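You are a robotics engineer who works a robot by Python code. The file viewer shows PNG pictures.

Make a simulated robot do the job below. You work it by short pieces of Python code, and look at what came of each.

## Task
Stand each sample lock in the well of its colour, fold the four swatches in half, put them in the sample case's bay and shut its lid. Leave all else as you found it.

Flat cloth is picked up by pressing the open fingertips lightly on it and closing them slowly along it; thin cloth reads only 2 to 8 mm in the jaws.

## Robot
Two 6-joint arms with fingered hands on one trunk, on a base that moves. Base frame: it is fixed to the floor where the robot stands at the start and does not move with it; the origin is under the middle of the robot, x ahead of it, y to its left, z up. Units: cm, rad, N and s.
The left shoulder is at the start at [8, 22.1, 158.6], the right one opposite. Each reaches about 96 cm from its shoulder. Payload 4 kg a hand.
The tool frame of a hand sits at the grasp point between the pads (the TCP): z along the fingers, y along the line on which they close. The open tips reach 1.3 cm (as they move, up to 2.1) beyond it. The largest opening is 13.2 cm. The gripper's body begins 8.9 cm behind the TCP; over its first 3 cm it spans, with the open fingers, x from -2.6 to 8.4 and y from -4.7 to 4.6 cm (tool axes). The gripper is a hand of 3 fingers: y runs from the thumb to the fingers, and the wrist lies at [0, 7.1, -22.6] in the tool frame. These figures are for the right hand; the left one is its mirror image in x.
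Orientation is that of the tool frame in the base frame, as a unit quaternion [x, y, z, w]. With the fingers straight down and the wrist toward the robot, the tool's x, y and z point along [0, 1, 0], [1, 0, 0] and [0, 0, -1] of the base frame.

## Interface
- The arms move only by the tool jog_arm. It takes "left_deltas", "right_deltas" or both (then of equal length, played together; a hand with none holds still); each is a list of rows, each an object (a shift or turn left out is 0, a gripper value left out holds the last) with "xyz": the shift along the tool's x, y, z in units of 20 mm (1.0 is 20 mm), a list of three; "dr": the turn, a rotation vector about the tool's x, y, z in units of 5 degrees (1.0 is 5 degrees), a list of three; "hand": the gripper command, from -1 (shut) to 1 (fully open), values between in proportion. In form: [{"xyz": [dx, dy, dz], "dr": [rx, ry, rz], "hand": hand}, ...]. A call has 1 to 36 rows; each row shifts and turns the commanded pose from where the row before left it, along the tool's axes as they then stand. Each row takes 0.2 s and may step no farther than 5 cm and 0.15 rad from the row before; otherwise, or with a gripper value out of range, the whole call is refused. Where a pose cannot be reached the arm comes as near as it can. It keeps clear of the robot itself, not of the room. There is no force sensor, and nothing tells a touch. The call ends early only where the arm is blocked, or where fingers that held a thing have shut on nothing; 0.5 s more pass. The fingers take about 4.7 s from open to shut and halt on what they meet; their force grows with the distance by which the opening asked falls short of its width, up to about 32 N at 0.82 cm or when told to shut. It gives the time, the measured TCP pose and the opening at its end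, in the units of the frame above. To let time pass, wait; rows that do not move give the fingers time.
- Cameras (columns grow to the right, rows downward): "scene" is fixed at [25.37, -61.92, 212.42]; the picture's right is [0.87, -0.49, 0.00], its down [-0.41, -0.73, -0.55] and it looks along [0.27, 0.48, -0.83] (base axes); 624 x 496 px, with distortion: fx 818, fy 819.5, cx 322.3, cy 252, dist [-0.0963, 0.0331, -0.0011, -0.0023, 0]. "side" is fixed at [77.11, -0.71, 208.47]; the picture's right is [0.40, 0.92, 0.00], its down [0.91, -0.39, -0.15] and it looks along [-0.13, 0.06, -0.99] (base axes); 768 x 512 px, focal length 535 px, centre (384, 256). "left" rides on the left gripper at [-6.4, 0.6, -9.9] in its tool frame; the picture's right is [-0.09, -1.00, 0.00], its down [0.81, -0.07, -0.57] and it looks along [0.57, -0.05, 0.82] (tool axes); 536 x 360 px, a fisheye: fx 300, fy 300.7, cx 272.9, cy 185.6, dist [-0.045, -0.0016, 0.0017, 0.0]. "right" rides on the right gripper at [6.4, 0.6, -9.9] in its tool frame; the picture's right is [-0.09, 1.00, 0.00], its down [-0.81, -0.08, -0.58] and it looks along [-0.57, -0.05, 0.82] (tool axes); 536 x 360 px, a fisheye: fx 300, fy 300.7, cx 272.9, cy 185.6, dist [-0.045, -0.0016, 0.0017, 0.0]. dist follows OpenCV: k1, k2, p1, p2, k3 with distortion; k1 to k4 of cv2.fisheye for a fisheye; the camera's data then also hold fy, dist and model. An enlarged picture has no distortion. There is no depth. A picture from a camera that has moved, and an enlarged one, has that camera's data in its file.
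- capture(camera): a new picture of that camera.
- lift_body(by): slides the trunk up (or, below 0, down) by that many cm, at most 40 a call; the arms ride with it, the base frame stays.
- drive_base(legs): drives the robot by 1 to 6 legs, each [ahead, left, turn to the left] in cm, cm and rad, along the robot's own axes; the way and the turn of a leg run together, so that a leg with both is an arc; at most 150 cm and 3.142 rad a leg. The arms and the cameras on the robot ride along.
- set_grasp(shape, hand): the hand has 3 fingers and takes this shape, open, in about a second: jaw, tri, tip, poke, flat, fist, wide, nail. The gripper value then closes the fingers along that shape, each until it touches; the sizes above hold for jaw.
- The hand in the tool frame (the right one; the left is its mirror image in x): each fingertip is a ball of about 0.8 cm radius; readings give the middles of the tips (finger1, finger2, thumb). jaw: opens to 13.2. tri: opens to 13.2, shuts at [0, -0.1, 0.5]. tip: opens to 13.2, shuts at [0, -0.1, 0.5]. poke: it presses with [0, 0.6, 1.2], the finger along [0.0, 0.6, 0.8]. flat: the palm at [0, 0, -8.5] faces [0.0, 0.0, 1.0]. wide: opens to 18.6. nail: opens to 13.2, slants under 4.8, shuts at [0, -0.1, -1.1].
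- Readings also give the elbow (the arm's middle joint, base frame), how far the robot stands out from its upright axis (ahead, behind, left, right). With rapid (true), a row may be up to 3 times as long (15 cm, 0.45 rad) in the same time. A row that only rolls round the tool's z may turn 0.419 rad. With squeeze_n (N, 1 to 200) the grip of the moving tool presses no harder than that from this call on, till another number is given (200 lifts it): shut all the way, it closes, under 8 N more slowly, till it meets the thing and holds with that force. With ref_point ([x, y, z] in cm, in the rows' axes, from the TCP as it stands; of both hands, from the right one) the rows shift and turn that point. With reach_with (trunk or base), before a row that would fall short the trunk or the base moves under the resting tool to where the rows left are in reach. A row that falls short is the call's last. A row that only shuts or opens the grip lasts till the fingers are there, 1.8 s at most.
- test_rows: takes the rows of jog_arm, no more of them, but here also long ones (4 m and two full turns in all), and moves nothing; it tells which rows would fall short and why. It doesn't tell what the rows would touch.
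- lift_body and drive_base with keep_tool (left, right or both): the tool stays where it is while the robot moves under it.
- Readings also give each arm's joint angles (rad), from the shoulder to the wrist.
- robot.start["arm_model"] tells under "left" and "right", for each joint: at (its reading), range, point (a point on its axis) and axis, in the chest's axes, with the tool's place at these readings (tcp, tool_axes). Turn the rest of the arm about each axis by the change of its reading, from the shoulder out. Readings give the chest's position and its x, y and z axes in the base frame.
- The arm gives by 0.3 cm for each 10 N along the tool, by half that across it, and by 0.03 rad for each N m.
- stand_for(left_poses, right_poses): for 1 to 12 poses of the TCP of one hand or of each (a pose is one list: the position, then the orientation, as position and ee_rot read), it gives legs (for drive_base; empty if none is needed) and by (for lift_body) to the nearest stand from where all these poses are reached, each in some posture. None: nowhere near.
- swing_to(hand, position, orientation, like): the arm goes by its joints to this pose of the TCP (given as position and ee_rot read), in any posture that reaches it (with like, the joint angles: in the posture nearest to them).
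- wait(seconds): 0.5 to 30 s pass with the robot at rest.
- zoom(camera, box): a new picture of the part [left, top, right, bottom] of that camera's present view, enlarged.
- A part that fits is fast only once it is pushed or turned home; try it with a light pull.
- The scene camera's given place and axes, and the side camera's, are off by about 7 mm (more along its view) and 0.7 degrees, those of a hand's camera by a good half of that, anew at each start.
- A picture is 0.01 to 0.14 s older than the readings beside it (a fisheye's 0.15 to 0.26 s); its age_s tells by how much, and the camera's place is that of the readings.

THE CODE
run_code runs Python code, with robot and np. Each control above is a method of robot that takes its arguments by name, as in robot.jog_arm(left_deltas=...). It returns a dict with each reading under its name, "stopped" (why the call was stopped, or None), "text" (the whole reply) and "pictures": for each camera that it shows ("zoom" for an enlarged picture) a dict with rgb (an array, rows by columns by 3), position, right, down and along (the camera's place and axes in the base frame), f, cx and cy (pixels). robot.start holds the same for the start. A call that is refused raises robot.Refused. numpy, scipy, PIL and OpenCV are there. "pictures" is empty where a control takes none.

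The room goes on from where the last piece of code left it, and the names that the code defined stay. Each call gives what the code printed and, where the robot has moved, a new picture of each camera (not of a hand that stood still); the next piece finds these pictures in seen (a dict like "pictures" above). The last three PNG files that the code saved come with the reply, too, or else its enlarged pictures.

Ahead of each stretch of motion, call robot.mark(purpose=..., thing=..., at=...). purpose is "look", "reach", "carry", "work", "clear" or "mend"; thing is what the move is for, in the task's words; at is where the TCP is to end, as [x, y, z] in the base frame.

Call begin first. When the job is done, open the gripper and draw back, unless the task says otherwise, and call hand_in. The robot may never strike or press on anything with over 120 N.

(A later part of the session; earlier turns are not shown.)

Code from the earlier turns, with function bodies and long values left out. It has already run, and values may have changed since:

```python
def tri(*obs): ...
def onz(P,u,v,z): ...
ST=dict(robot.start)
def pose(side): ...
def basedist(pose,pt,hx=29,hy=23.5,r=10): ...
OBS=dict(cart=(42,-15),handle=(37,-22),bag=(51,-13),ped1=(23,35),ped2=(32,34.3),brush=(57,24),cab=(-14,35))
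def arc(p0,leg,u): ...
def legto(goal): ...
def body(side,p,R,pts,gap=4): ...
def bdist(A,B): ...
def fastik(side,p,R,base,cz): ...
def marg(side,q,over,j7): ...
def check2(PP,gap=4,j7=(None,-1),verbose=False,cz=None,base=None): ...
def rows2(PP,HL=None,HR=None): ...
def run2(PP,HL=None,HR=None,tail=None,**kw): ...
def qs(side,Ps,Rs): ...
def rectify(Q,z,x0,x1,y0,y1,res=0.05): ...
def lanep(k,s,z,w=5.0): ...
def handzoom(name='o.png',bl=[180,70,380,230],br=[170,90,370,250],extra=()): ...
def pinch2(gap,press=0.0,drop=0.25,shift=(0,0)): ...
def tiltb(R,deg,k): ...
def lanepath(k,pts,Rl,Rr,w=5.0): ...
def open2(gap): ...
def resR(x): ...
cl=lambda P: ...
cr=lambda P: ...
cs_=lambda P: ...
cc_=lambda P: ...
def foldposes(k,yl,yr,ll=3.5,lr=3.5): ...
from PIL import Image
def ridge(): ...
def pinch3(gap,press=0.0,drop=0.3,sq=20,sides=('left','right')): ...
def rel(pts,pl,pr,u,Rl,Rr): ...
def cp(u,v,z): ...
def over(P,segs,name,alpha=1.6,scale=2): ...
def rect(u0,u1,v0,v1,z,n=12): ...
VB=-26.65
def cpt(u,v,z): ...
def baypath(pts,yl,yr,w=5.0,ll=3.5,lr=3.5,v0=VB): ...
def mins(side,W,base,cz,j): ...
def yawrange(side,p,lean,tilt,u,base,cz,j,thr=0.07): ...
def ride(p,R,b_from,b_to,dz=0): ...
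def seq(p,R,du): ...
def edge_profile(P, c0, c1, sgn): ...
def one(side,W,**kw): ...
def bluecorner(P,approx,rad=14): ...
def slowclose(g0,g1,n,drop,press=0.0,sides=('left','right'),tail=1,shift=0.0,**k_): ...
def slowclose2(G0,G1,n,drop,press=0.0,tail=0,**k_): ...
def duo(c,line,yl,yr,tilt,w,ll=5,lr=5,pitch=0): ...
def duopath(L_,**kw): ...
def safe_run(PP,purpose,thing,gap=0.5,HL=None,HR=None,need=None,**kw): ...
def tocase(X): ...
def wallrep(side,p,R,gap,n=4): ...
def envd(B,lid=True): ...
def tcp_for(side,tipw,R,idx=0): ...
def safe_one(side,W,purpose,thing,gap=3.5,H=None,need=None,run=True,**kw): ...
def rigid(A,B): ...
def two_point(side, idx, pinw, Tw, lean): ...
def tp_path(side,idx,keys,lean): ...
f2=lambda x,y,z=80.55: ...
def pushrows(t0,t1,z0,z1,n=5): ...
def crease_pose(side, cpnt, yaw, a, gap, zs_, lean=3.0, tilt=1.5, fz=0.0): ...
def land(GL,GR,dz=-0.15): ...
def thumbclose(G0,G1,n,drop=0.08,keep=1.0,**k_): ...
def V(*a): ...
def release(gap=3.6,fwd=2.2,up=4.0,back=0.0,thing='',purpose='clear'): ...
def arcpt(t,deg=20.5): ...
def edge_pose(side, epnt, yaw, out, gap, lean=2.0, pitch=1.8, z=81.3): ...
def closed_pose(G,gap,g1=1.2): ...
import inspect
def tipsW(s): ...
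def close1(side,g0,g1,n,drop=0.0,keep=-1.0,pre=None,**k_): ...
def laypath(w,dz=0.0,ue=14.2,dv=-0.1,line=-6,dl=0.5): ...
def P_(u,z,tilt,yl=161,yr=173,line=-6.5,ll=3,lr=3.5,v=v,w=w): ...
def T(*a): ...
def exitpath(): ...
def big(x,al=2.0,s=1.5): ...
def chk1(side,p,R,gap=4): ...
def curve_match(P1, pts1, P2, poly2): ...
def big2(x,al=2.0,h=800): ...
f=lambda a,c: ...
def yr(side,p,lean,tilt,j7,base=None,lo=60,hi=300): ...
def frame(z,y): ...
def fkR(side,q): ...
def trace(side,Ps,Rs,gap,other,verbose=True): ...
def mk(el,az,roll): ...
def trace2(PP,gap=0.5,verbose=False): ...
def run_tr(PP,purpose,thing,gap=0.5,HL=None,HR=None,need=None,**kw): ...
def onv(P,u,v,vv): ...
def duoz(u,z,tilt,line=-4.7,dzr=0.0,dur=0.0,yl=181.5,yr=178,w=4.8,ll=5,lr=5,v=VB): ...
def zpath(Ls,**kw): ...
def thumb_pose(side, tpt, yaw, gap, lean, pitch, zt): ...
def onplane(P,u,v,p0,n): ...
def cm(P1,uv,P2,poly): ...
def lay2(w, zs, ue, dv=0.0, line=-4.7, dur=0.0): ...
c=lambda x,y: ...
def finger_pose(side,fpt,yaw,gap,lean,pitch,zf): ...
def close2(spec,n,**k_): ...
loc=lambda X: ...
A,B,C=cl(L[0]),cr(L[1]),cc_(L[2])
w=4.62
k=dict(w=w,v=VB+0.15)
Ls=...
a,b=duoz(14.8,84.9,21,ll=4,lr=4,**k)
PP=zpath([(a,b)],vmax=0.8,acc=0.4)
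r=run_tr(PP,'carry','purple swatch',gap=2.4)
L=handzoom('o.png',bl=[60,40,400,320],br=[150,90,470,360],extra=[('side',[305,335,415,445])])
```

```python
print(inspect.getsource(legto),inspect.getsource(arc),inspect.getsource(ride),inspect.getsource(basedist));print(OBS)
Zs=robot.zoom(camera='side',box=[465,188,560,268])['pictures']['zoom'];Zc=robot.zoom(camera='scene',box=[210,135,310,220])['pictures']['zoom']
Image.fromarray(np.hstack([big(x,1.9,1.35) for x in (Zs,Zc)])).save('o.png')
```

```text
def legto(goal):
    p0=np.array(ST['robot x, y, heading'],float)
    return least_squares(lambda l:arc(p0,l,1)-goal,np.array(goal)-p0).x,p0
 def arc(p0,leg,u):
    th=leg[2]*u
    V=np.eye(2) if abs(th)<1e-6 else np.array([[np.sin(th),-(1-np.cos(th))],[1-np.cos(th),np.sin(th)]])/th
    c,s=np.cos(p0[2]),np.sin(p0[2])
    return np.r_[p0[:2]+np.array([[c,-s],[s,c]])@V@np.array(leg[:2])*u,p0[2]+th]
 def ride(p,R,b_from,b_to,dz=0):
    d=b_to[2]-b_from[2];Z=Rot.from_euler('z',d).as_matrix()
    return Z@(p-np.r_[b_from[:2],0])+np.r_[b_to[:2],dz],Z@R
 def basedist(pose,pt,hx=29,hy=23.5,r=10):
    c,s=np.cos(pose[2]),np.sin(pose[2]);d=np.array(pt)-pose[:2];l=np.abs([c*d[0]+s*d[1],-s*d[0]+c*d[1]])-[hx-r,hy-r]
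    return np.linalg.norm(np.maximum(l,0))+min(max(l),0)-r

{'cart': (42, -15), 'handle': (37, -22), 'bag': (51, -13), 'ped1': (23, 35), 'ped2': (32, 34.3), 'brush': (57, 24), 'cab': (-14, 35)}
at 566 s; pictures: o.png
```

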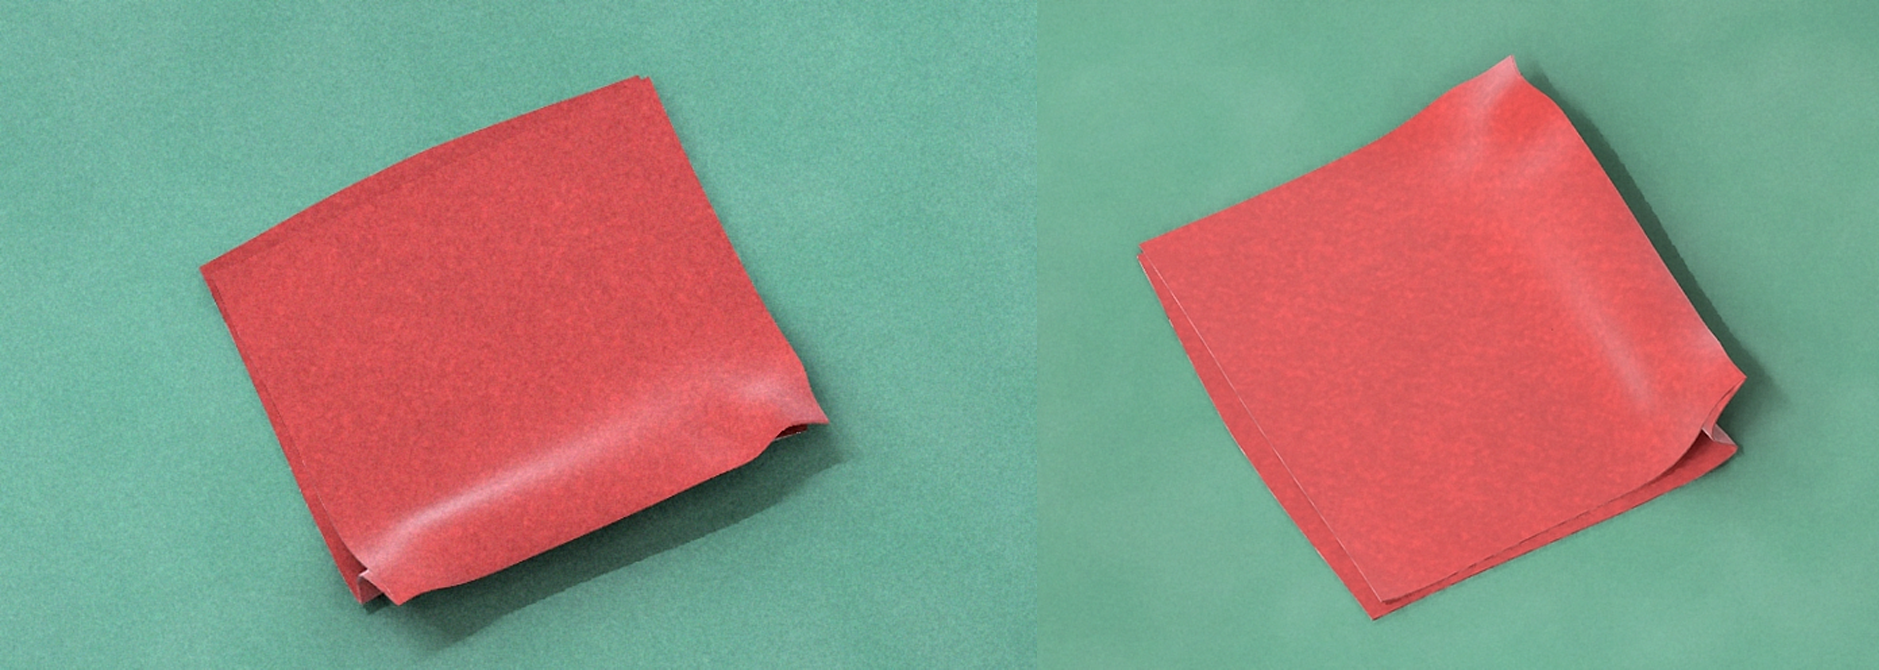

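```python
C,D=cs_(Zs),cc_(Zc);k=1/1.35
f=lambda s,c:tri((C,s[0]*k,s[1]*k),(D,(c[0]-1037)*k,c[1]*k))
for nm,s,c in [('upper lobe R',(399,605),(1746,377)),('inner R',(362,573),(1703,431)),('lower lobe R',(361,603),(1736,450)),('upper lobe L',(829,424),(1511,56)),('botR',(200,268),(1374,619)),('topL',(649,77),(1141,245)),('botL',(639,75),(1138,256))]: print(nm,f(s,c))
print('topR',onz(D,(1380-1037)*k,601*k,80.2),'lower lobe L',onz(C,805*k,431*k,80.5))
print('upper lobe line',[onz(C,x*k,y*k,82.6).round(1) for x,y in ((470,582),(600,528),(750,460))])
print('open edge',[onz(C,x*k,y*k,80.05).round(1) for x,y in ((300,214),(420,154),(540,108))])
b1=np.array(ST['robot x, y, heading'])
for base in ([13.1,6.8,-0.107],[12,6.5,0.0],[12,6.0,0.1],[11,8,0.0]):
    print(base,{k_:round(basedist(np.array(base),v_,hx=28),1) for k_,v_ in OBS.items() if basedist(np.array(base),v_,hx=28)<8})
    print('  red crease L',yr('left',np.array([69.5,43.8,82]),4,0,-1,base),yr('left',np.array([69.5,43.8,82]),4,0,1,base),'R',yr('right',np.array([69.5,34,82]),4,0,-1,base))
    print('  red edge L',yr('left',np.array([62,43.8,82]),4,0,-1,base),'R',yr('right',np.array([62,34,82]),4,0,-1,base))
    print('  bay L',yr('left',cpt(14,-22,85.5),4,18,-1,base),'R',yr('right',cpt(14,-31.3,85.5),4,18,-1,base),'| L',yr('left',cpt(5,-22,93),4,5,-1,base),'R',yr('right',cpt(5,-31.3,93),4,5,-1,base))
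```

```text
upper lobe R (array([71.5 , 32.48, 82.65]), [0.02, 0.02])
inner R (array([70.17, 32.28, 81.43]), [0.05, 0.05])
lower lobe R (array([70.93, 32.11, 80.38]), [0.02, 0.02])
upper lobe L (array([71.55, 46.02, 81.69]), [0.01, 0.01])
botR (array([60.35, 32.04, 80.04]), [0.03, 0.03])
topL (array([60.38, 46.19, 80.18]), [0.06, 0.06])
botL (array([60.19, 46.01, 80.02]), [0.06, 0.06])
topR [60.72 32.35 80.2 ] lower lobe L [71.42 45.74 80.5 ]
upper lobe line [array([71.7, 34.6, 82.6]), array([71.7, 38.6, 82.6]), array([71.6, 43.2, 82.6])]
open edge [array([60. , 35.4, 80.1]), array([59.8, 39.3, 80.1]), array([59.9, 43. , 80.1])]
[13.1, 6.8, -0.107] {'cart': np.float64(4.0), 'handle': np.float64(5.4), 'ped1': np.float64(5.6), 'ped2': np.float64(5.9), 'cab': np.float64(6.7)}
  red crease L [[210, 282]] [[124, 186]] R [[152, 214]]
  red edge L [[214, 278]] R [[116, 218]]
  bay L [[162, 268]] R [[60, 172], [294, 298]] | L [[162, 244]] R [[98, 170]]
[12, 6.5, 0.0] {'cart': np.float64(4.4), 'handle': np.float64(6.6), 'ped1': np.float64(5.0), 'ped2': np.float64(4.4), 'cab': np.float64(7.0)}
  red crease L [[208, 284]] [[118, 184]] R [[142, 214]]
  red edge L [[212, 280]] R [[108, 218]]
  bay L [[162, 240]] R [[60, 172], [296, 298]] | L [[162, 254]] R [[100, 170]]
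[12, 6.0, 0.1] {'cart': np.float64(4.3), 'handle': np.float64(7.3), 'ped1': np.float64(4.3), 'ped2': np.float64(3.5)}
  red crease L [[208, 286]] [[114, 184]] R [[130, 216]]
  red edge L [[210, 280]] R [[122, 220]]
  bay L [[162, 222]] R [[62, 170]] | L [[164, 268]] R [[104, 170]]
[11, 8, 0.0] {'cart': np.float64(6.1), 'ped1': np.float64(3.5), 'ped2': np.float64(3.1), 'cab': np.float64(5.2)}
  red crease L [[206, 282]] [[114, 182]] R [[138, 214]]
  red edge L [[210, 278]] R [[112, 218]]
  bay L [[162, 224]] R [[60, 170], [292, 298]] | L [[162, 262]] R [[98, 168]]
at 566 s; pictures: none, as the robot has not moved
```

```python
import inspect
a=robot.zoom(camera="side",box=[318,340,408,418])["pictures"]["zoom"];b=robot.zoom(camera="scene",box=[410,255,510,355])["pictures"]["zoom"]
s=robot.capture(camera="side")["pictures"]["side"];c=robot.capture(camera="scene")["pictures"]["scene"]
Image.fromarray(np.hstack([s['rgb'][:496],c['rgb']])).save('a.png')
handzoom('o.png')
kw=dict(w=4.62,v=VB+0.15)
Ls=[duoz(14.5,87.5,20,**kw),duoz(12,91.2,17,**kw),duoz(3,93.4,11,**kw),duoz(-7,93.6,7,**kw)]
PP=zpath(Ls,vmax=2.5);print(trace2(PP,2.4,True))
for k in ST: 
    if k!='text': print(k,ST[k] if k!='arm_model' else '')
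```

```text
[ 14.8 -21.9  85.6] [ 14.8 -31.1  85.6] [0.19 0.31 1.19 0.83 9.23]
[ 14.5 -21.9  87.5] [ 14.5 -31.1  87.5] [0.17 0.28 1.76 1.41 9.24]
[ 13.5 -21.9  89.7] [ 13.5 -31.1  89.6] [0.15 0.25 1.76 2.57 9.24]
[ 11.8 -21.9  91.3] [ 11.8 -31.1  91.3] [0.14 0.23 1.76 3.2  9.24]
[  9.7 -21.9  92.2] [  9.7 -31.1  92.2] [0.14 0.22 1.76 3.59 9.24]
[  7.4 -21.9  92.8] [  7.4 -31.1  92.8] [0.13 0.21 1.76 3.96 9.24]
[  5.1 -21.9  93.2] [  5.1 -31.1  93.2] [0.13 0.21 1.76 3.23 9.24]
[  2.7 -21.9  93.4] [  2.7 -31.1  93.4] [0.12 0.21 1.76 2.73 9.24]
[  0.4 -21.9  93.5] [  0.4 -31.1  93.5] [0.12 0.21 1.76 3.09 9.24]
[ -2.  -21.9  93.6] [ -2.  -31.1  93.6] [0.12 0.21 1.76 3.77 9.24]
[ -4.4 -21.9  93.6] [ -4.4 -31.1  93.6] [0.12 0.22 1.76 4.26 9.24]
[ -6.3 -21.9  93.6] [ -6.3 -31.1  93.6] [0.12 0.22 1.76 5.32 9.24]
[ -7.  -21.9  93.6] [ -7.  -31.1  93.6] [0.12 0.23 1.76 5.81 9.24]
{'mL': np.float64(0.12), 'mR': np.float64(0.21), 'arms': np.float64(1.19), 'env': np.float64(0.83), 'dmax': np.float64(9.24), 'n': 13}
stopped None
clock 565.5
left_position [89.01, -4.96, 84.89]
left_ee_rot [0.699, -0.69, 0.163, -0.094]
left_finger_gap 2.51
left_shape tip
left_fingertips [[-1.22, 2.05, 0.49], [1.2, 1.98, 0.56], [0.05, -2.1, 0.43]]
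left_joint angles [-0.178, 0.668, 0.0, 1.208, -0.209, -0.822, -2.801]
left_elbow [41.1, 4.7, 97.0]
right_position [88.24, -14.15, 84.91]
right_ee_rot [-0.687, 0.703, -0.113, 0.142]
right_finger_gap 2.25
right_shape tip
right_fingertips [[1.17, 1.97, 0.46], [-1.21, 1.84, 0.44], [-0.03, -2.15, 0.37]]
right_joint angles [-0.354, 0.766, 0.0, 1.037, -0.361, -0.789, -2.686]
right_elbow [40.6, -24.9, 99.6]
trunk travel left (down, up) [-49.3, 34.7]
robot x, y, heading [6.3, -10.88, -0.054]
stands out [87.0, 29.0, 30.0, 31.0]
chest position [6.85, -10.87, 124.02]
chest axes [[0.9985, -0.0545, -0.0038], [0.0545, 0.9985, -0.0003], [0.0038, 0.0001, 1.0]]
pictures {'scene': {'position': array([ 25.37, -61.92, 212.42]), 'right': array([ 0.87, -0.49,  0.  ]), 'down': array([-0.41, -0.73, -0.55]), 'along': array([ 0.27,  0.48, -0.83]), 'f': 818.0, 'cx': 322.3, 'cy': 252.0, 'fy': 819.5, 'dist': array([-0.1 ,  0.03, -0.  , -0.  ,  0.  ]), 'model': 'radial', 'age_s': 0.066, 'rgb': array([[[152, 151, 156],
        [150, 149, 154],
        [150, 149, 155],
        ...,
        [218, 140,  80],
        [219, 142,  82],
        [221, 143,  82]],

       [[154, 152, 156],
        [152, 150, 155],
        [153, 152, 157],
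        ...,
        [218, 141,  81],
        [219, 143,  82],
        [222, 144,  84]],

       [[153, 151, 156],
        [154, 152, 156],
        [153, 153, 157],
        ...,
        [219, 141,  81],
        [218, 141,  81],
        [222, 144,  84]],

       ...,

       [[ 78,  68,  66],
        [ 78,  66,  63],
        [ 79,  65,  64],
        ...,
        [232, 158,  93],
        [232, 158,  93],
        [232, 158,  92]],

       [[ 79,  69,  67],
        [ 80,  69,  67],
        [ 81,  69,  68],
        ...,
        [232, 157,  92],
        [232, 157,  92],
        [231, 156,  91]],

       [[ 78,  68,  65],
        [ 79,  68,  66],
        [ 80,  68,  67],
        ...,
        [230, 156,  89],
        [231, 155,  90],
        [232, 157,  90]]], shape=(496, 624, 3), dtype=uint8)}, 'right': {'position': array([ 61.41, -24.11, 108.52]), 'right': array([ 1.  , -0.09, -0.  ]), 'down': array([-0.07, -0.81,  0.58]), 'along': array([-0.05, -0.57, -0.82]), 'f': 300.0, 'cx': 272.9, 'cy': 185.6, 'fy': 300.7, 'dist': array([-0.04, -0.  ,  0.  ,  0.  ]), 'model': 'fisheye', 'age_s': 0.164, 'rgb': array([[[  5,   5,   3],
        [  2,   3,   2],
        [  3,   0,   0],
        ...,
        [  4,   4,   2],
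        [  0,   2,   0],
        [  0,   3,   0]],

       [[  4,   8,   5],
        [  1,   3,   2],
        [  2,   0,   0],
        ...,
        [  0,   0,   0],
        [  0,   0,   0],
        [  0,   0,   0]],

       [[  1,   4,   3],
        [  0,   2,   0],
        [  0,   0,   1],
        ...,
        [  9,   5,   0],
        [  0,   0,   0],
        [  0,   0,   0]],

       ...,

       [[  0,   0,   0],
        [  0,   0,   0],
        [  0,   0,   0],
        ...,
        [123,  81,  46],
        [127,  83,  51],
        [128,  84,  48]],

       [[  0,   0,   0],
        [  0,   0,   0],
        [  0,   0,   0],
        ...,
        [121,  77,  44],
        [126,  81,  49],
        [130,  87,  51]],

       [[  0,   0,   0],
        [  0,   0,   0],
        [  0,   0,   0],
        ...,
        [128,  82,  50],
        [128,  83,  53],
        [133,  87,  56]]], shape=(360, 536, 3), dtype=uint8)}, 'left': {'position': array([ 44.8 ,  53.  , 108.54]), 'right': array([-1.  , -0.09,  0.  ]), 'down': array([-0.07,  0.82,  0.57]), 'along': array([-0.05,  0.57, -0.82]), 'f': 300.0, 'cx': 272.9, 'cy': 185.6, 'fy': 300.7, 'dist': array([-0.04, -0.  ,  0.  ,  0.  ]), 'model': 'fisheye', 'age_s': 0.226, 'rgb': array([[[  0,   0,   0],
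        [  0,   0,   0],
        [  1,   2,   2],
        ...,
        [  0,   0,   0],
        [  0,   0,   0],
        [  1,   0,   1]],

       [[  0,   0,   0],
        [  1,   1,   0],
        [  0,   0,   0],
        ...,
        [ 25,  21,  27],
        [  0,   0,   0],
        [  0,   0,   0]],

       [[  0,   0,   0],
        [  0,   0,   0],
        [  0,   0,   0],
        ...,
        [ 71,  64,  74],
        [  0,   0,   0],
        [  0,   0,   0]],

       ...,

       [[  0,   0,   1],
        [  0,   0,   0],
        [  0,   0,   0],
        ...,
        [188, 194, 205],
        [188, 195, 206],
        [189, 195, 206]],

       [[  0,   1,   0],
        [  0,   0,   0],
        [  0,   0,   0],
        ...,
        [187, 194, 205],
        [189, 195, 207],
        [188, 194, 205]],

       [[  0,   0,   0],
        [  0,   0,   0],
        [  0,   0,   0],
        ...,
        [189, 194, 206],
        [188, 194, 206],
        [190, 196, 206]]], shape=(360, 536, 3), dtype=uint8)}, 'side': {'position': array([ 77.11,  -0.71, 208.47]), 'right': array([0.4 , 0.92, 0.  ]), 'down': array([ 0.91, -0.39, -0.15]), 'along': array([-0.13,  0.06, -0.99]), 'f': 534.8, 'cx': 384.0, 'cy': 256.0, 'age_s': 0.091, 'rgb': array([[[184, 163, 186],
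        [174, 157, 180],
        [175, 161, 180],
        ...,
        [160, 169, 180],
        [166, 174, 187],
        [158, 162, 176]],

       [[174, 159, 181],
        [171, 157, 179],
        [175, 162, 183],
        ...,
        [162, 169, 182],
        [162, 168, 180],
        [156, 164, 174]],

       [[172, 159, 177],
        [171, 160, 180],
        [175, 163, 184],
        ...,
        [160, 167, 176],
        [160, 165, 177],
        [156, 167, 175]],

       ...,

       [[128,  78,  45],
        [127,  81,  46],
        [129,  84,  46],
        ...,
        [151, 167, 176],
        [152, 166, 175],
        [157, 168, 178]],

       [[127,  82,  47],
        [124,  78,  41],
        [126,  81,  42],
        ...,
        [155, 163, 175],
        [152, 162, 174],
        [155, 164, 174]],

       [[128,  83,  47],
        [123,  75,  39],
        [125,  82,  44],
        ...,
        [151, 160, 172],
        [152, 162, 173],
        [153, 163, 174]]], shape=(512, 768, 3), dtype=uint8)}}
arm_model 
left joints allow a turn about the tool's z of [0.0, -0.524]
right joints allow a turn about the tool's z of [0.524, -0.175]
stopped in row 2 (left hand) the held thing left the tool; the commanded pose is now the measured one
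stopped in row 2 (right hand) the held thing left the tool; the commanded pose is now the measured one
stopped in row 7 (left hand) the held thing left the tool; the commanded pose is now the measured one
stopped in row 3 (left hand) the held thing left the tool; the commanded pose is now the measured one
at 566 s; pictures: a.png, o.png
```

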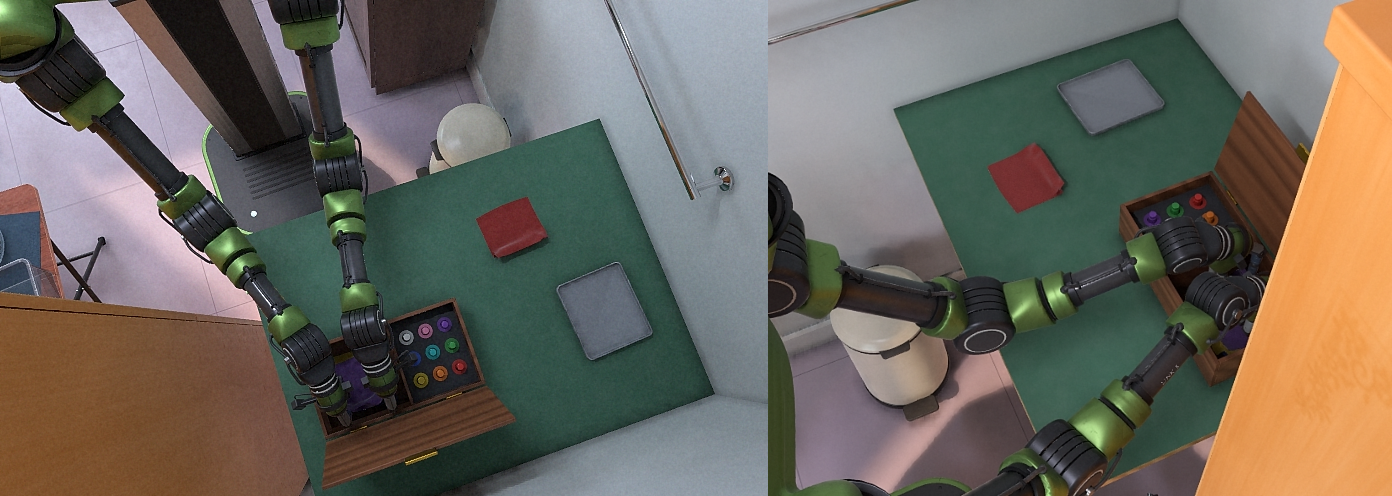

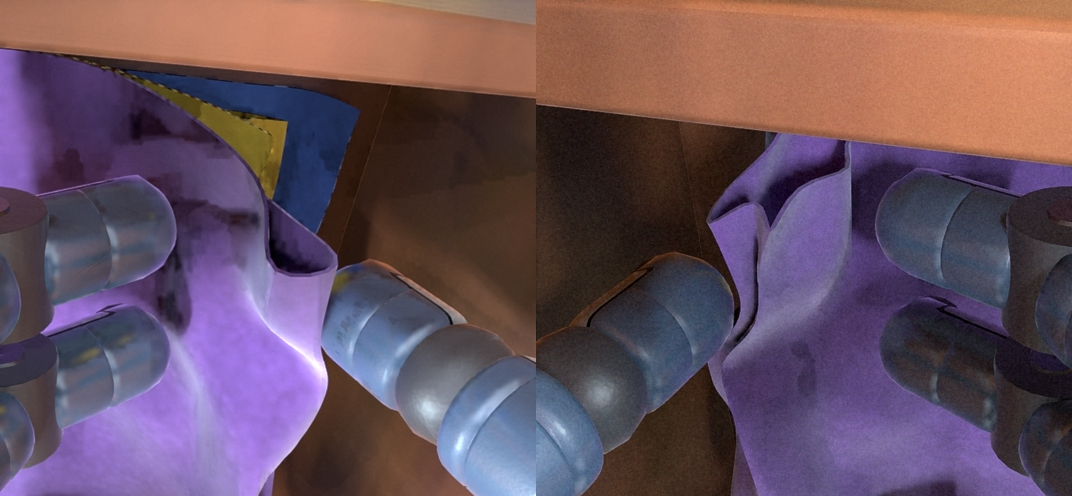

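```python
print(OBS)
a=robot.zoom(camera="side",box=[465,185,560,270])["pictures"]["zoom"];b=robot.zoom(camera="scene",box=[210,130,310,220])["pictures"]["zoom"]
Image.fromarray(np.hstack([big(a,1.6,1.5),big(b,1.4,1.5)])).save('a.png');print(a['rgb'].shape,b['rgb'].shape)
```

```text
{'cart': (42, -15), 'handle': (37, -22), 'bag': (51, -13), 'ped1': (23, 35), 'ped2': (32, 34.3), 'brush': (57, 24), 'cab': (-14, 35)}
(512, 768, 3) (497, 624, 3)
at 566 s; pictures: none, as the robot has not moved
```

```python
Image.fromarray(np.hstack([big(a,1.6,1.35),big(b,1.4,1.35)])).save('a.png')
def chkB(GL,GR,base,cz_,gap=2):
    out=[];Bs=[]
    for side,(p,R) in (('left',GL),('right',GR)):
        q,ov,pts=fastik(side,p,R,base,cz_);out.append(round(float(marg(side,q,ov,-1)),2));Bs.append(body(side,p,R,pts,gap))
        e=envd(Bs[-1]);e.pop('table');out.append(round(float(min(e.values())),1))
    return out,round(float(bdist(*Bs)),2)
for base in [(13.1,6.8,-0.107),(12,6.5,0),(5,6.8,0),(0,7,0),(-4,7,0),(5,7.5,-0.03)]:
    print(base,{k:round(float(basedist(np.array(base,float),p)),1) for k,p in OBS.items()})
    for cz_ in (118,124,132,140):
        cz=cz_
        print('  cz',cz_,[(l,t,yr('left',np.array([70,43.8,81.5]),l,t,-1,base,150,260)) for l in (5,12) for t in (0,)],yr('right',np.array([70,34.6,81.5]),5,0,-1,base,120,260))
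cz=124.02
```

```text
(13.1, 6.8, -0.107) {'cart': 3.1, 'handle': 4.8, 'bag': 10.9, 'ped1': 5.6, 'ped2': 5.9, 'brush': 14.3, 'cab': 6.0}
  cz 118 [(5, 0, [[210, 258]]), (12, 0, [[208, 258]])] [[144, 214]]
  cz 124 [(5, 0, [[210, 258]]), (12, 0, [[210, 258]])] [[156, 214]]
  cz 132 [(5, 0, [[210, 258]]), (12, 0, [[210, 258]])] [[194, 214]]
  cz 140 [(5, 0, [[210, 258]]), (12, 0, [[212, 258]])] []
(12, 6.5, 0) {'cart': 3.6, 'handle': 6.2, 'bag': 10.9, 'ped1': 5.0, 'ped2': 4.3, 'brush': 16.3, 'cab': 6.6}
  cz 118 [(5, 0, [[208, 258]]), (12, 0, [[206, 258]])] [[134, 214]]
  cz 124 [(5, 0, [[208, 258]]), (12, 0, [[208, 258]])] [[146, 214]]
  cz 132 [(5, 0, [[208, 258]]), (12, 0, [[208, 258]])] [[176, 214]]
  cz 140 [(5, 0, [[208, 258]]), (12, 0, [[210, 258]])] []
(5, 6.8, 0) {'cart': 9.8, 'handle': 10.1, 'bag': 17.7, 'ped1': 4.7, 'ped2': 6.1, 'brush': 23.2, 'cab': 4.7}
  cz 118 [(5, 0, [[206, 258]]), (12, 0, [[204, 258]])] [[178, 210]]
  cz 124 [(5, 0, [[206, 258]]), (12, 0, [[206, 258]])] []
  cz 132 [(5, 0, [[206, 258]]), (12, 0, [[206, 258]])] []
  cz 140 [(5, 0, [[204, 258]]), (12, 0, [[208, 258]])] []
(0, 7, 0) {'cart': 14.5, 'handle': 13.8, 'bag': 22.7, 'ped1': 5.0, 'ped2': 9.0, 'brush': 28.2, 'cab': 4.5}
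  cz 118 [(5, 0, [[204, 258]]), (12, 0, [[204, 258]])] []
  cz 124 [(5, 0, [[204, 258]]), (12, 0, [[204, 258]])] []
  cz 132 [(5, 0, [[204, 258]]), (12, 0, [[206, 258]])] []
  cz 140 [(5, 0, [[204, 258]]), (12, 0, [[206, 258]])] []
(-4, 7, 0) {'cart': 18.3, 'handle': 16.9, 'bag': 26.6, 'ped1': 6.6, 'ped2': 11.9, 'brush': 32.1, 'cab': 4.5}
  cz 118 [(5, 0, [[204, 258]]), (12, 0, [[202, 258]])] []
  cz 124 [(5, 0, [[204, 258]]), (12, 0, [[204, 258]])] []
  cz 132 [(5, 0, [[202, 258]]), (12, 0, [[204, 258]])] []
  cz 140 [(5, 0, [[202, 230]]), (12, 0, [[206, 258]])] []
(5, 7.5, -0.03) {'cart': 10.3, 'handle': 10.4, 'bag': 18.2, 'ped1': 4.5, 'ped2': 5.8, 'brush': 22.8, 'cab': 3.4}
  cz 118 [(5, 0, [[206, 258]]), (12, 0, [[204, 258]])] [[180, 210]]
  cz 124 [(5, 0, [[206, 258]]), (12, 0, [[206, 258]])] []
  cz 132 [(5, 0, [[206, 258]]), (12, 0, [[206, 258]])] []
  cz 140 [(5, 0, [[204, 258]]), (12, 0, [[208, 258]])] []
at 566 s; pictures: a.png
```

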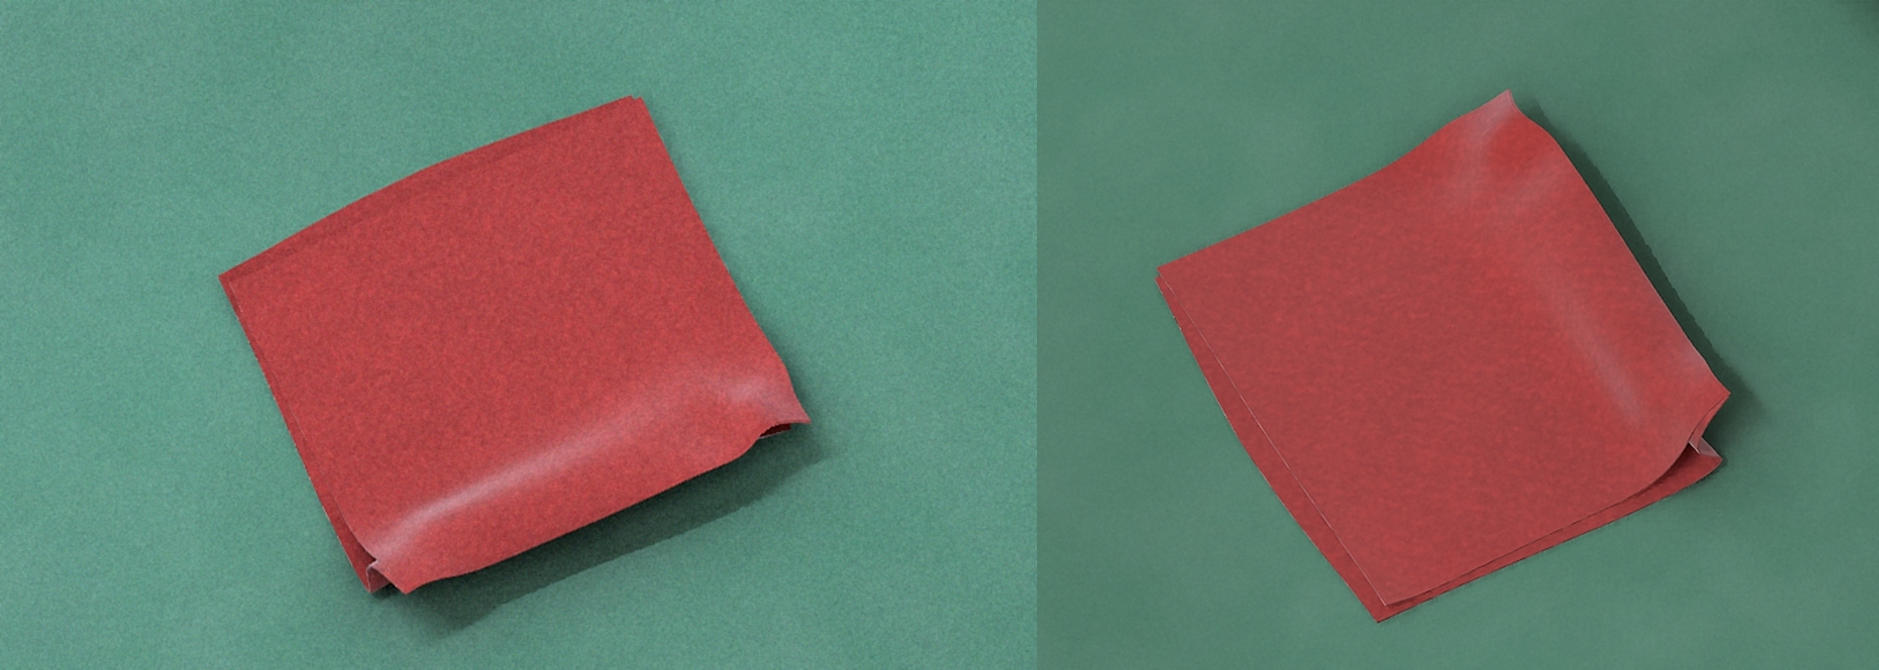

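```python
kw=dict(w=4.62,v=VB+0.15)
Ls=[duoz(14.85,86.6,21,**kw),duoz(14.2,89.0,19.5,**kw),duoz(11,92,16,**kw),duoz(3,94,10,yl=188,yr=182,ll=7,w=4.8,v=VB+1.5),duoz(-6,94,4,yl=200,yr=186,ll=11,w=5.0,v=VB+5)]
PP=zpath(Ls,vmax=2.6,acc=0.8)
r=run_tr(PP,'clear','purple swatch',2.4)
a=robot.zoom(camera="side",box=[318,340,408,418])["pictures"]["zoom"];b=robot.zoom(camera="scene",box=[410,255,510,355])["pictures"]["zoom"]
Image.fromarray(np.hstack([big(a,2.0,1.35),big(b,1.8,1.35)])).save('a.png')
```

```text
{'mL': 0.14, 'mR': 0.15, 'arms': 1.18, 'env': 0.79, 'dmax': 10.0, 'n': 14.0}
left [68.66  1.95 93.95] err [-0.05 -0.04 -0.05] ang 0.003 gap 2.52 [[-1.22, 2.05, 0.49], [1.2, 1.98, 0.56], [0.05, -2.1, 0.43]]
right [67.84 -8.   94.02] err [-0.05 -0.02  0.02] ang 0.006 gap 2.27 [[1.17, 1.97, 0.46], [-1.14, 2.04, 0.54], [-0.03, -2.15, 0.37]]
rows 14 t 568.7 stopped None
at 569 s; pictures: scene, right, left, side, a.png
```

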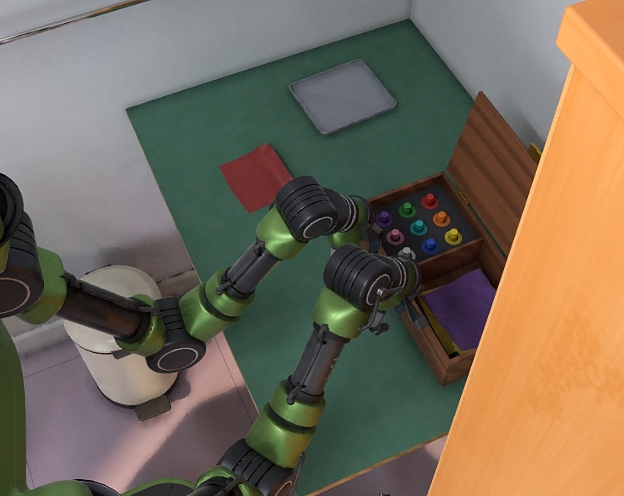

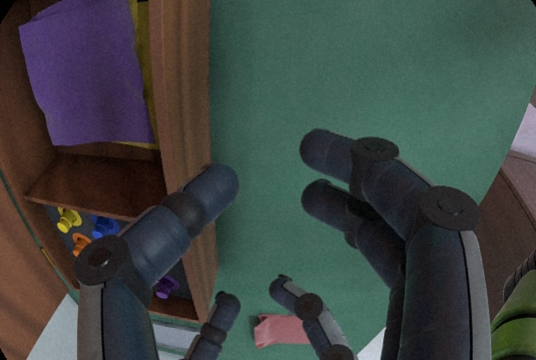

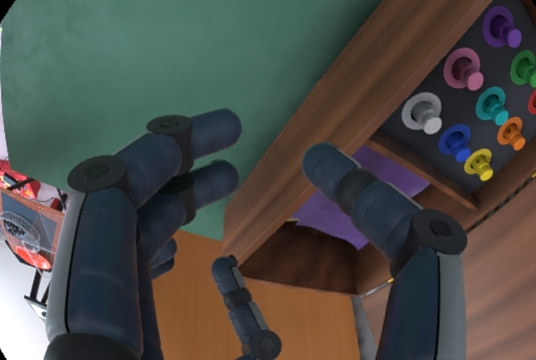

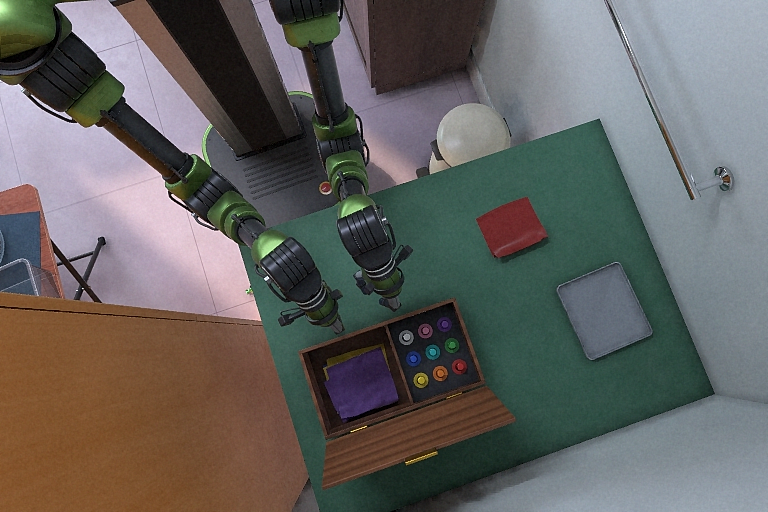

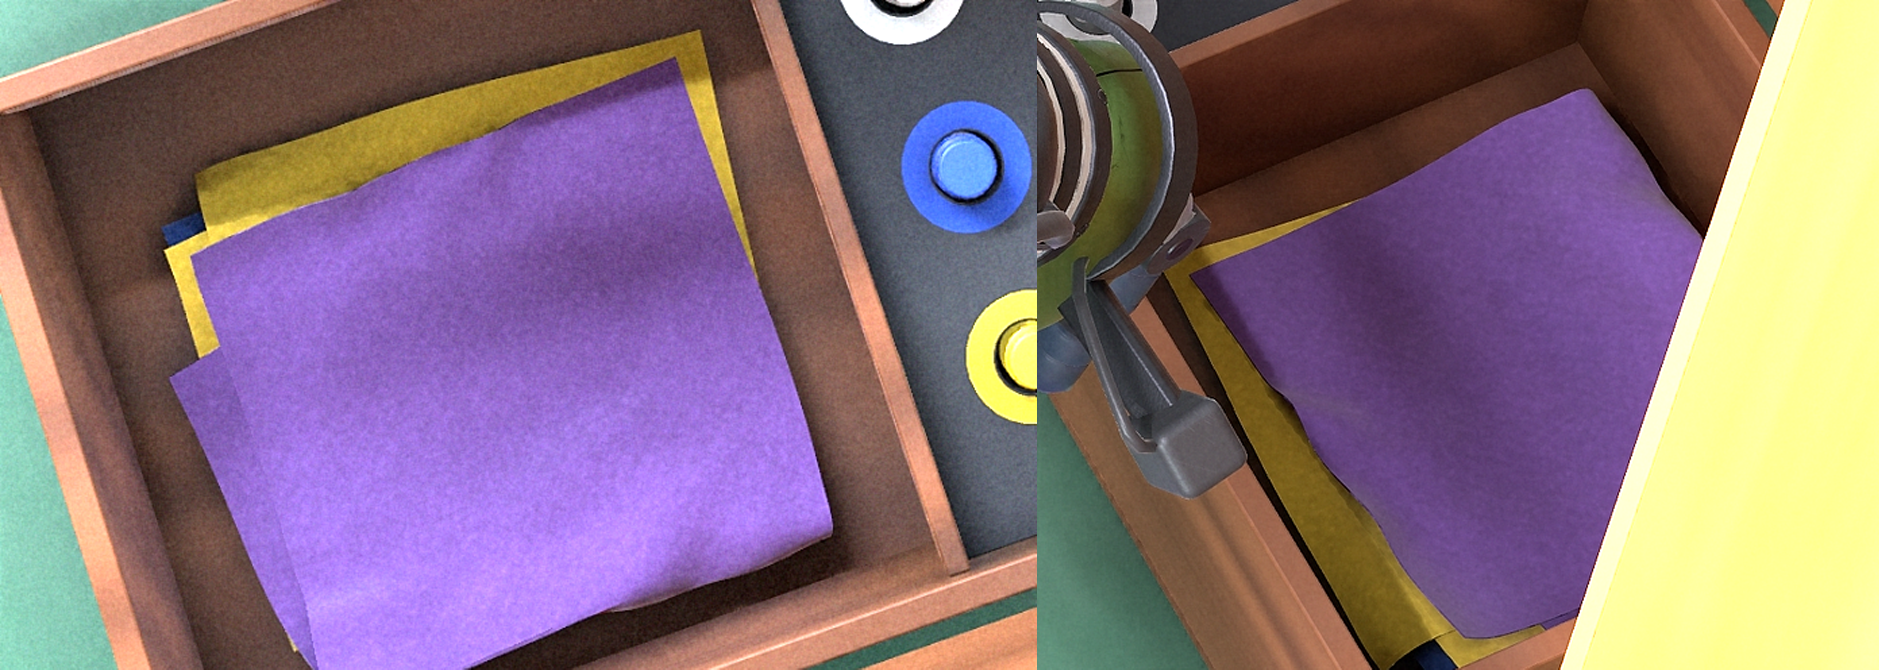

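```python
a=robot.zoom(camera="side",box=[312,340,420,426])["pictures"]["zoom"];b=robot.zoom(camera="scene",box=[405,255,515,365])["pictures"]["zoom"]
c=robot.zoom(camera="right",box=[0,0,200,170])["pictures"]["zoom"];d=robot.zoom(camera="left",box=[270,120,450,280])["pictures"]["zoom"]
Image.fromarray(big(a,2.0,2)).save('a.png');Image.fromarray(big(b,2.0,2)).save('b.png');Image.fromarray(np.hstack([big(c,2.2,1.7),big(d,2.0,1.7)])).save('c.png')
print(a['rgb'].shape,b['rgb'].shape,c['rgb'].shape,d['rgb'].shape)
```

```text
(512, 768, 3) (497, 624, 3) (536, 536, 3) (536, 536, 3)
at 569 s; pictures: a.png, b.png, c.png
```

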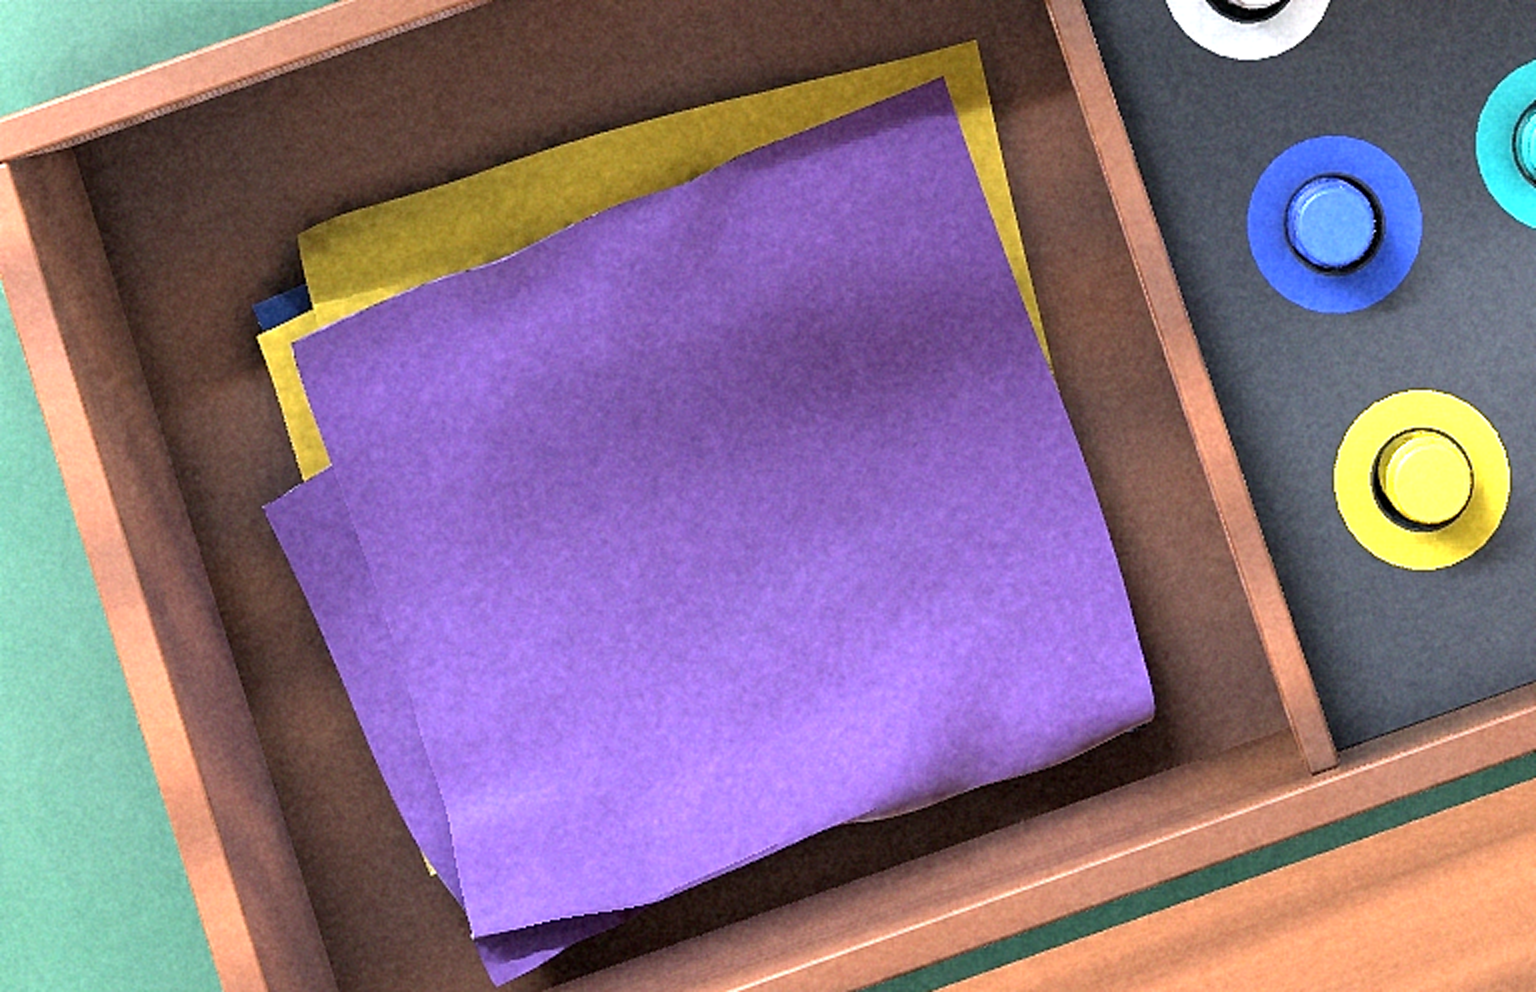

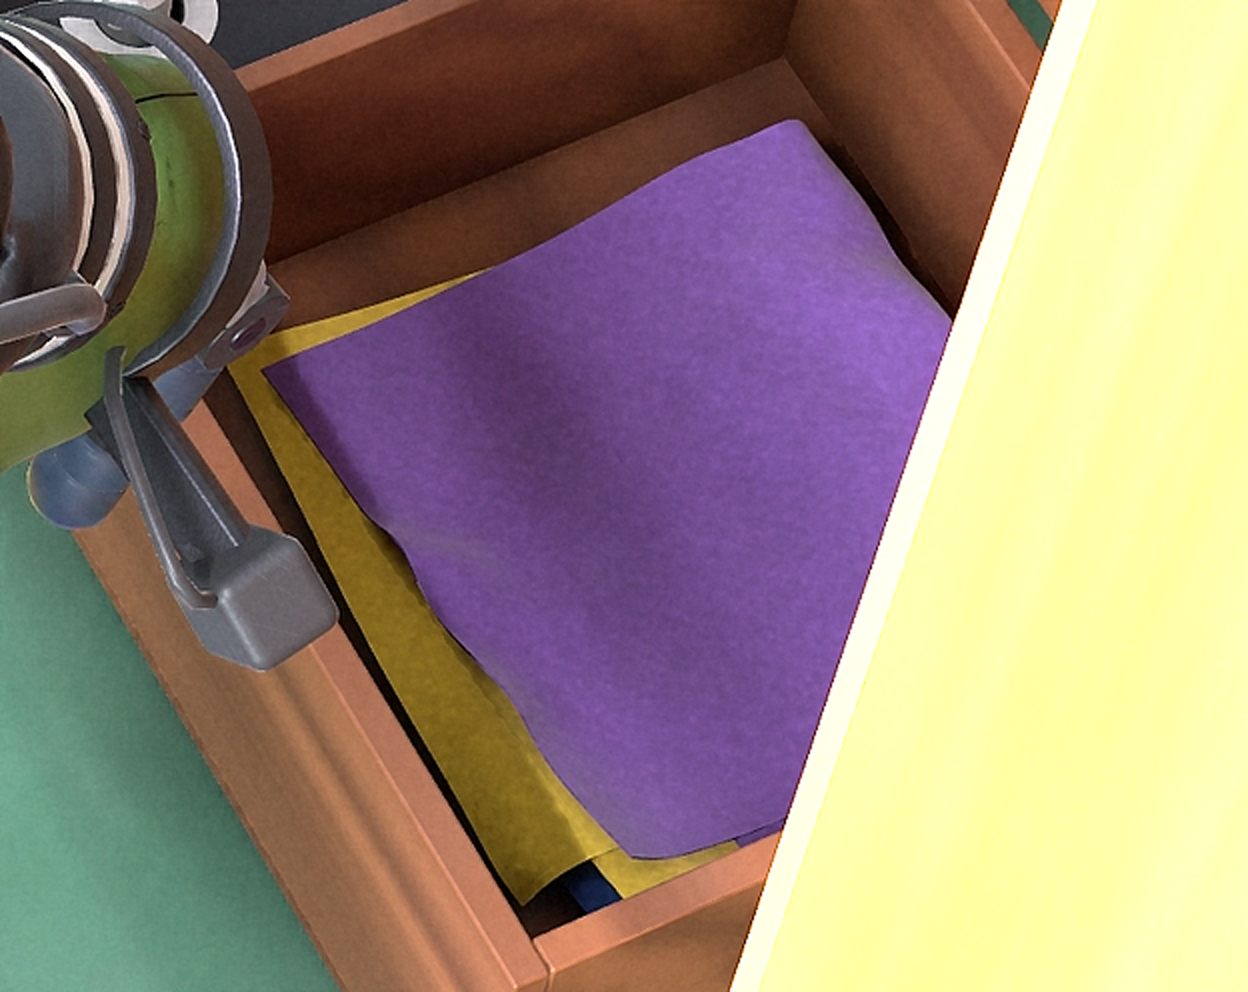

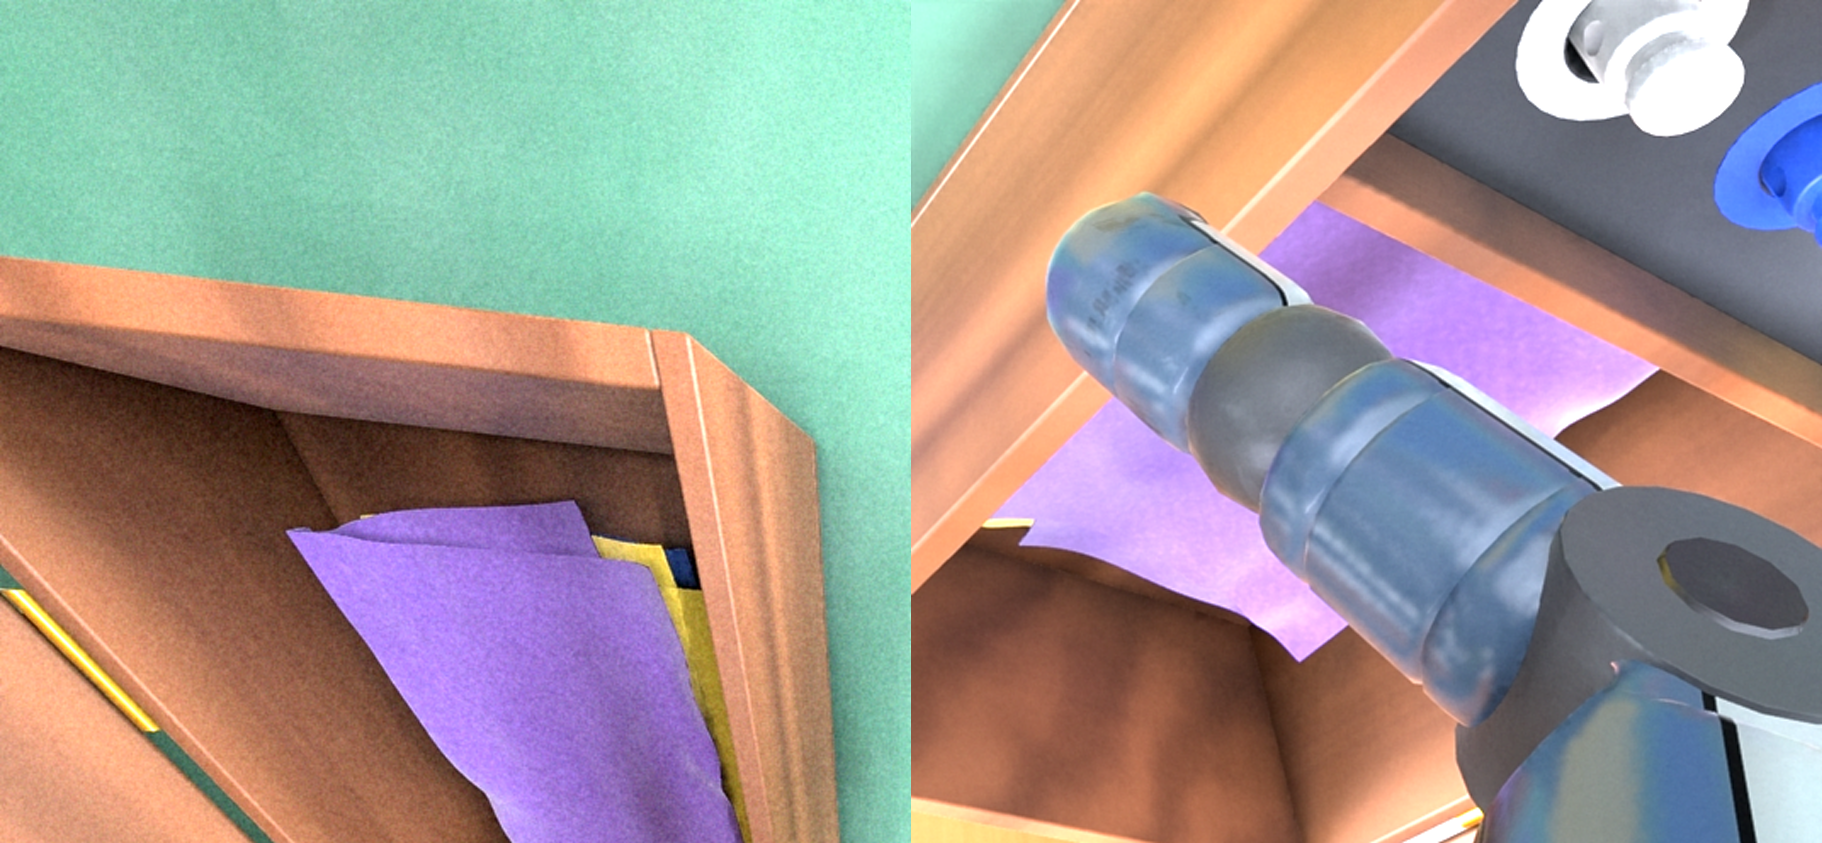

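```python
A=cs_(a);B_=cc_(b);C_=cr(c);D_=cl(d)
print('top R',T((A,293/2,343/2),(B_,633/2,857/2),(C_,650/1.7,566/1.7)))
print('top L',T((A,945/2,78/2),(B_,262/2,371/2)))
print('bot R',T((A,264/2,508/2),(C_,574/1.7,501/1.7),(D_,(1020-911)/1.7,545/1.7)))
print('cross',T((A,331/2,464/2),(C_,597/1.7,556/1.7)))
print('upper lobe R',T((A,473/2,937/2),(C_,286/1.7,531/1.7),(D_,(1299-911)/1.7,661/1.7)))
print('crease L',T((A,1153/2,705/2),(B_,793/2,121/2)))
print('yellow top R',T((A,298/2,235/2),(B_,525/2,903/2)),'yellow bot R',T((A,257/2,335/2),(B_,627/2,895/2),(C_,662/1.7,546/1.7)))
print('yellow top L',T((A,976/2,41/2),(B_,228/2,366/2)))
for n,p,z in [('lower lobe',(497,985),82),('top edge1',(331,464),82.3),('top edge2',(375,580),82.5),('top edge3',(420,735),83),('bot edge1',(320,620),82),('bot edge2',(380,750),82),('bot edge3',(430,860),82),('blue',(253,302),80.8)]:
    print(n,tocase(onz(A,p[0]/2,p[1]/2,z)))
```

```text
top R (array([  5.9 , -33.07,  82.43]), ([0.07, 0.06, 0.11],))
top L (array([  5.14, -19.36,  80.91]), ([0.01, 0.01],))
bot R (array([  8.72, -34.7 ,  81.36]), ([0.09, 0.05, 0.06],))
cross (array([  8.37, -33.18,  81.52]), ([0.08, 0.08],))
upper lobe R (array([ 17.46, -32.99,  84.01]), ([0.06, 0.05, 0.05],))
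crease L (array([ 17.72, -19.32,  82.38]), ([0.01, 0.01],))
yellow top R (array([  3.99, -32.46,  81.02]), ([0.04, 0.04],)) yellow bot R (array([  5.49, -33.68,  82.13]), ([0.04, 0.09, 0.13],))
yellow top L (array([  4.72, -18.6 ,  80.26]), ([0.09, 0.09],))
lower lobe [ 18.7 -33.   82. ]
top edge1 [  8.32 -33.01  82.3 ]
top edge2 [ 10.68 -32.85  82.5 ]
top edge3 [ 13.69 -32.86  83.  ]
bot edge1 [ 11.09 -34.15  82.  ]
bot edge2 [ 13.8 -33.8  82. ]
bot edge3 [ 16.07 -33.51  82.  ]
blue [  4.92 -33.7   80.8 ]
at 569 s; pictures: none, as the robot has not moved
```

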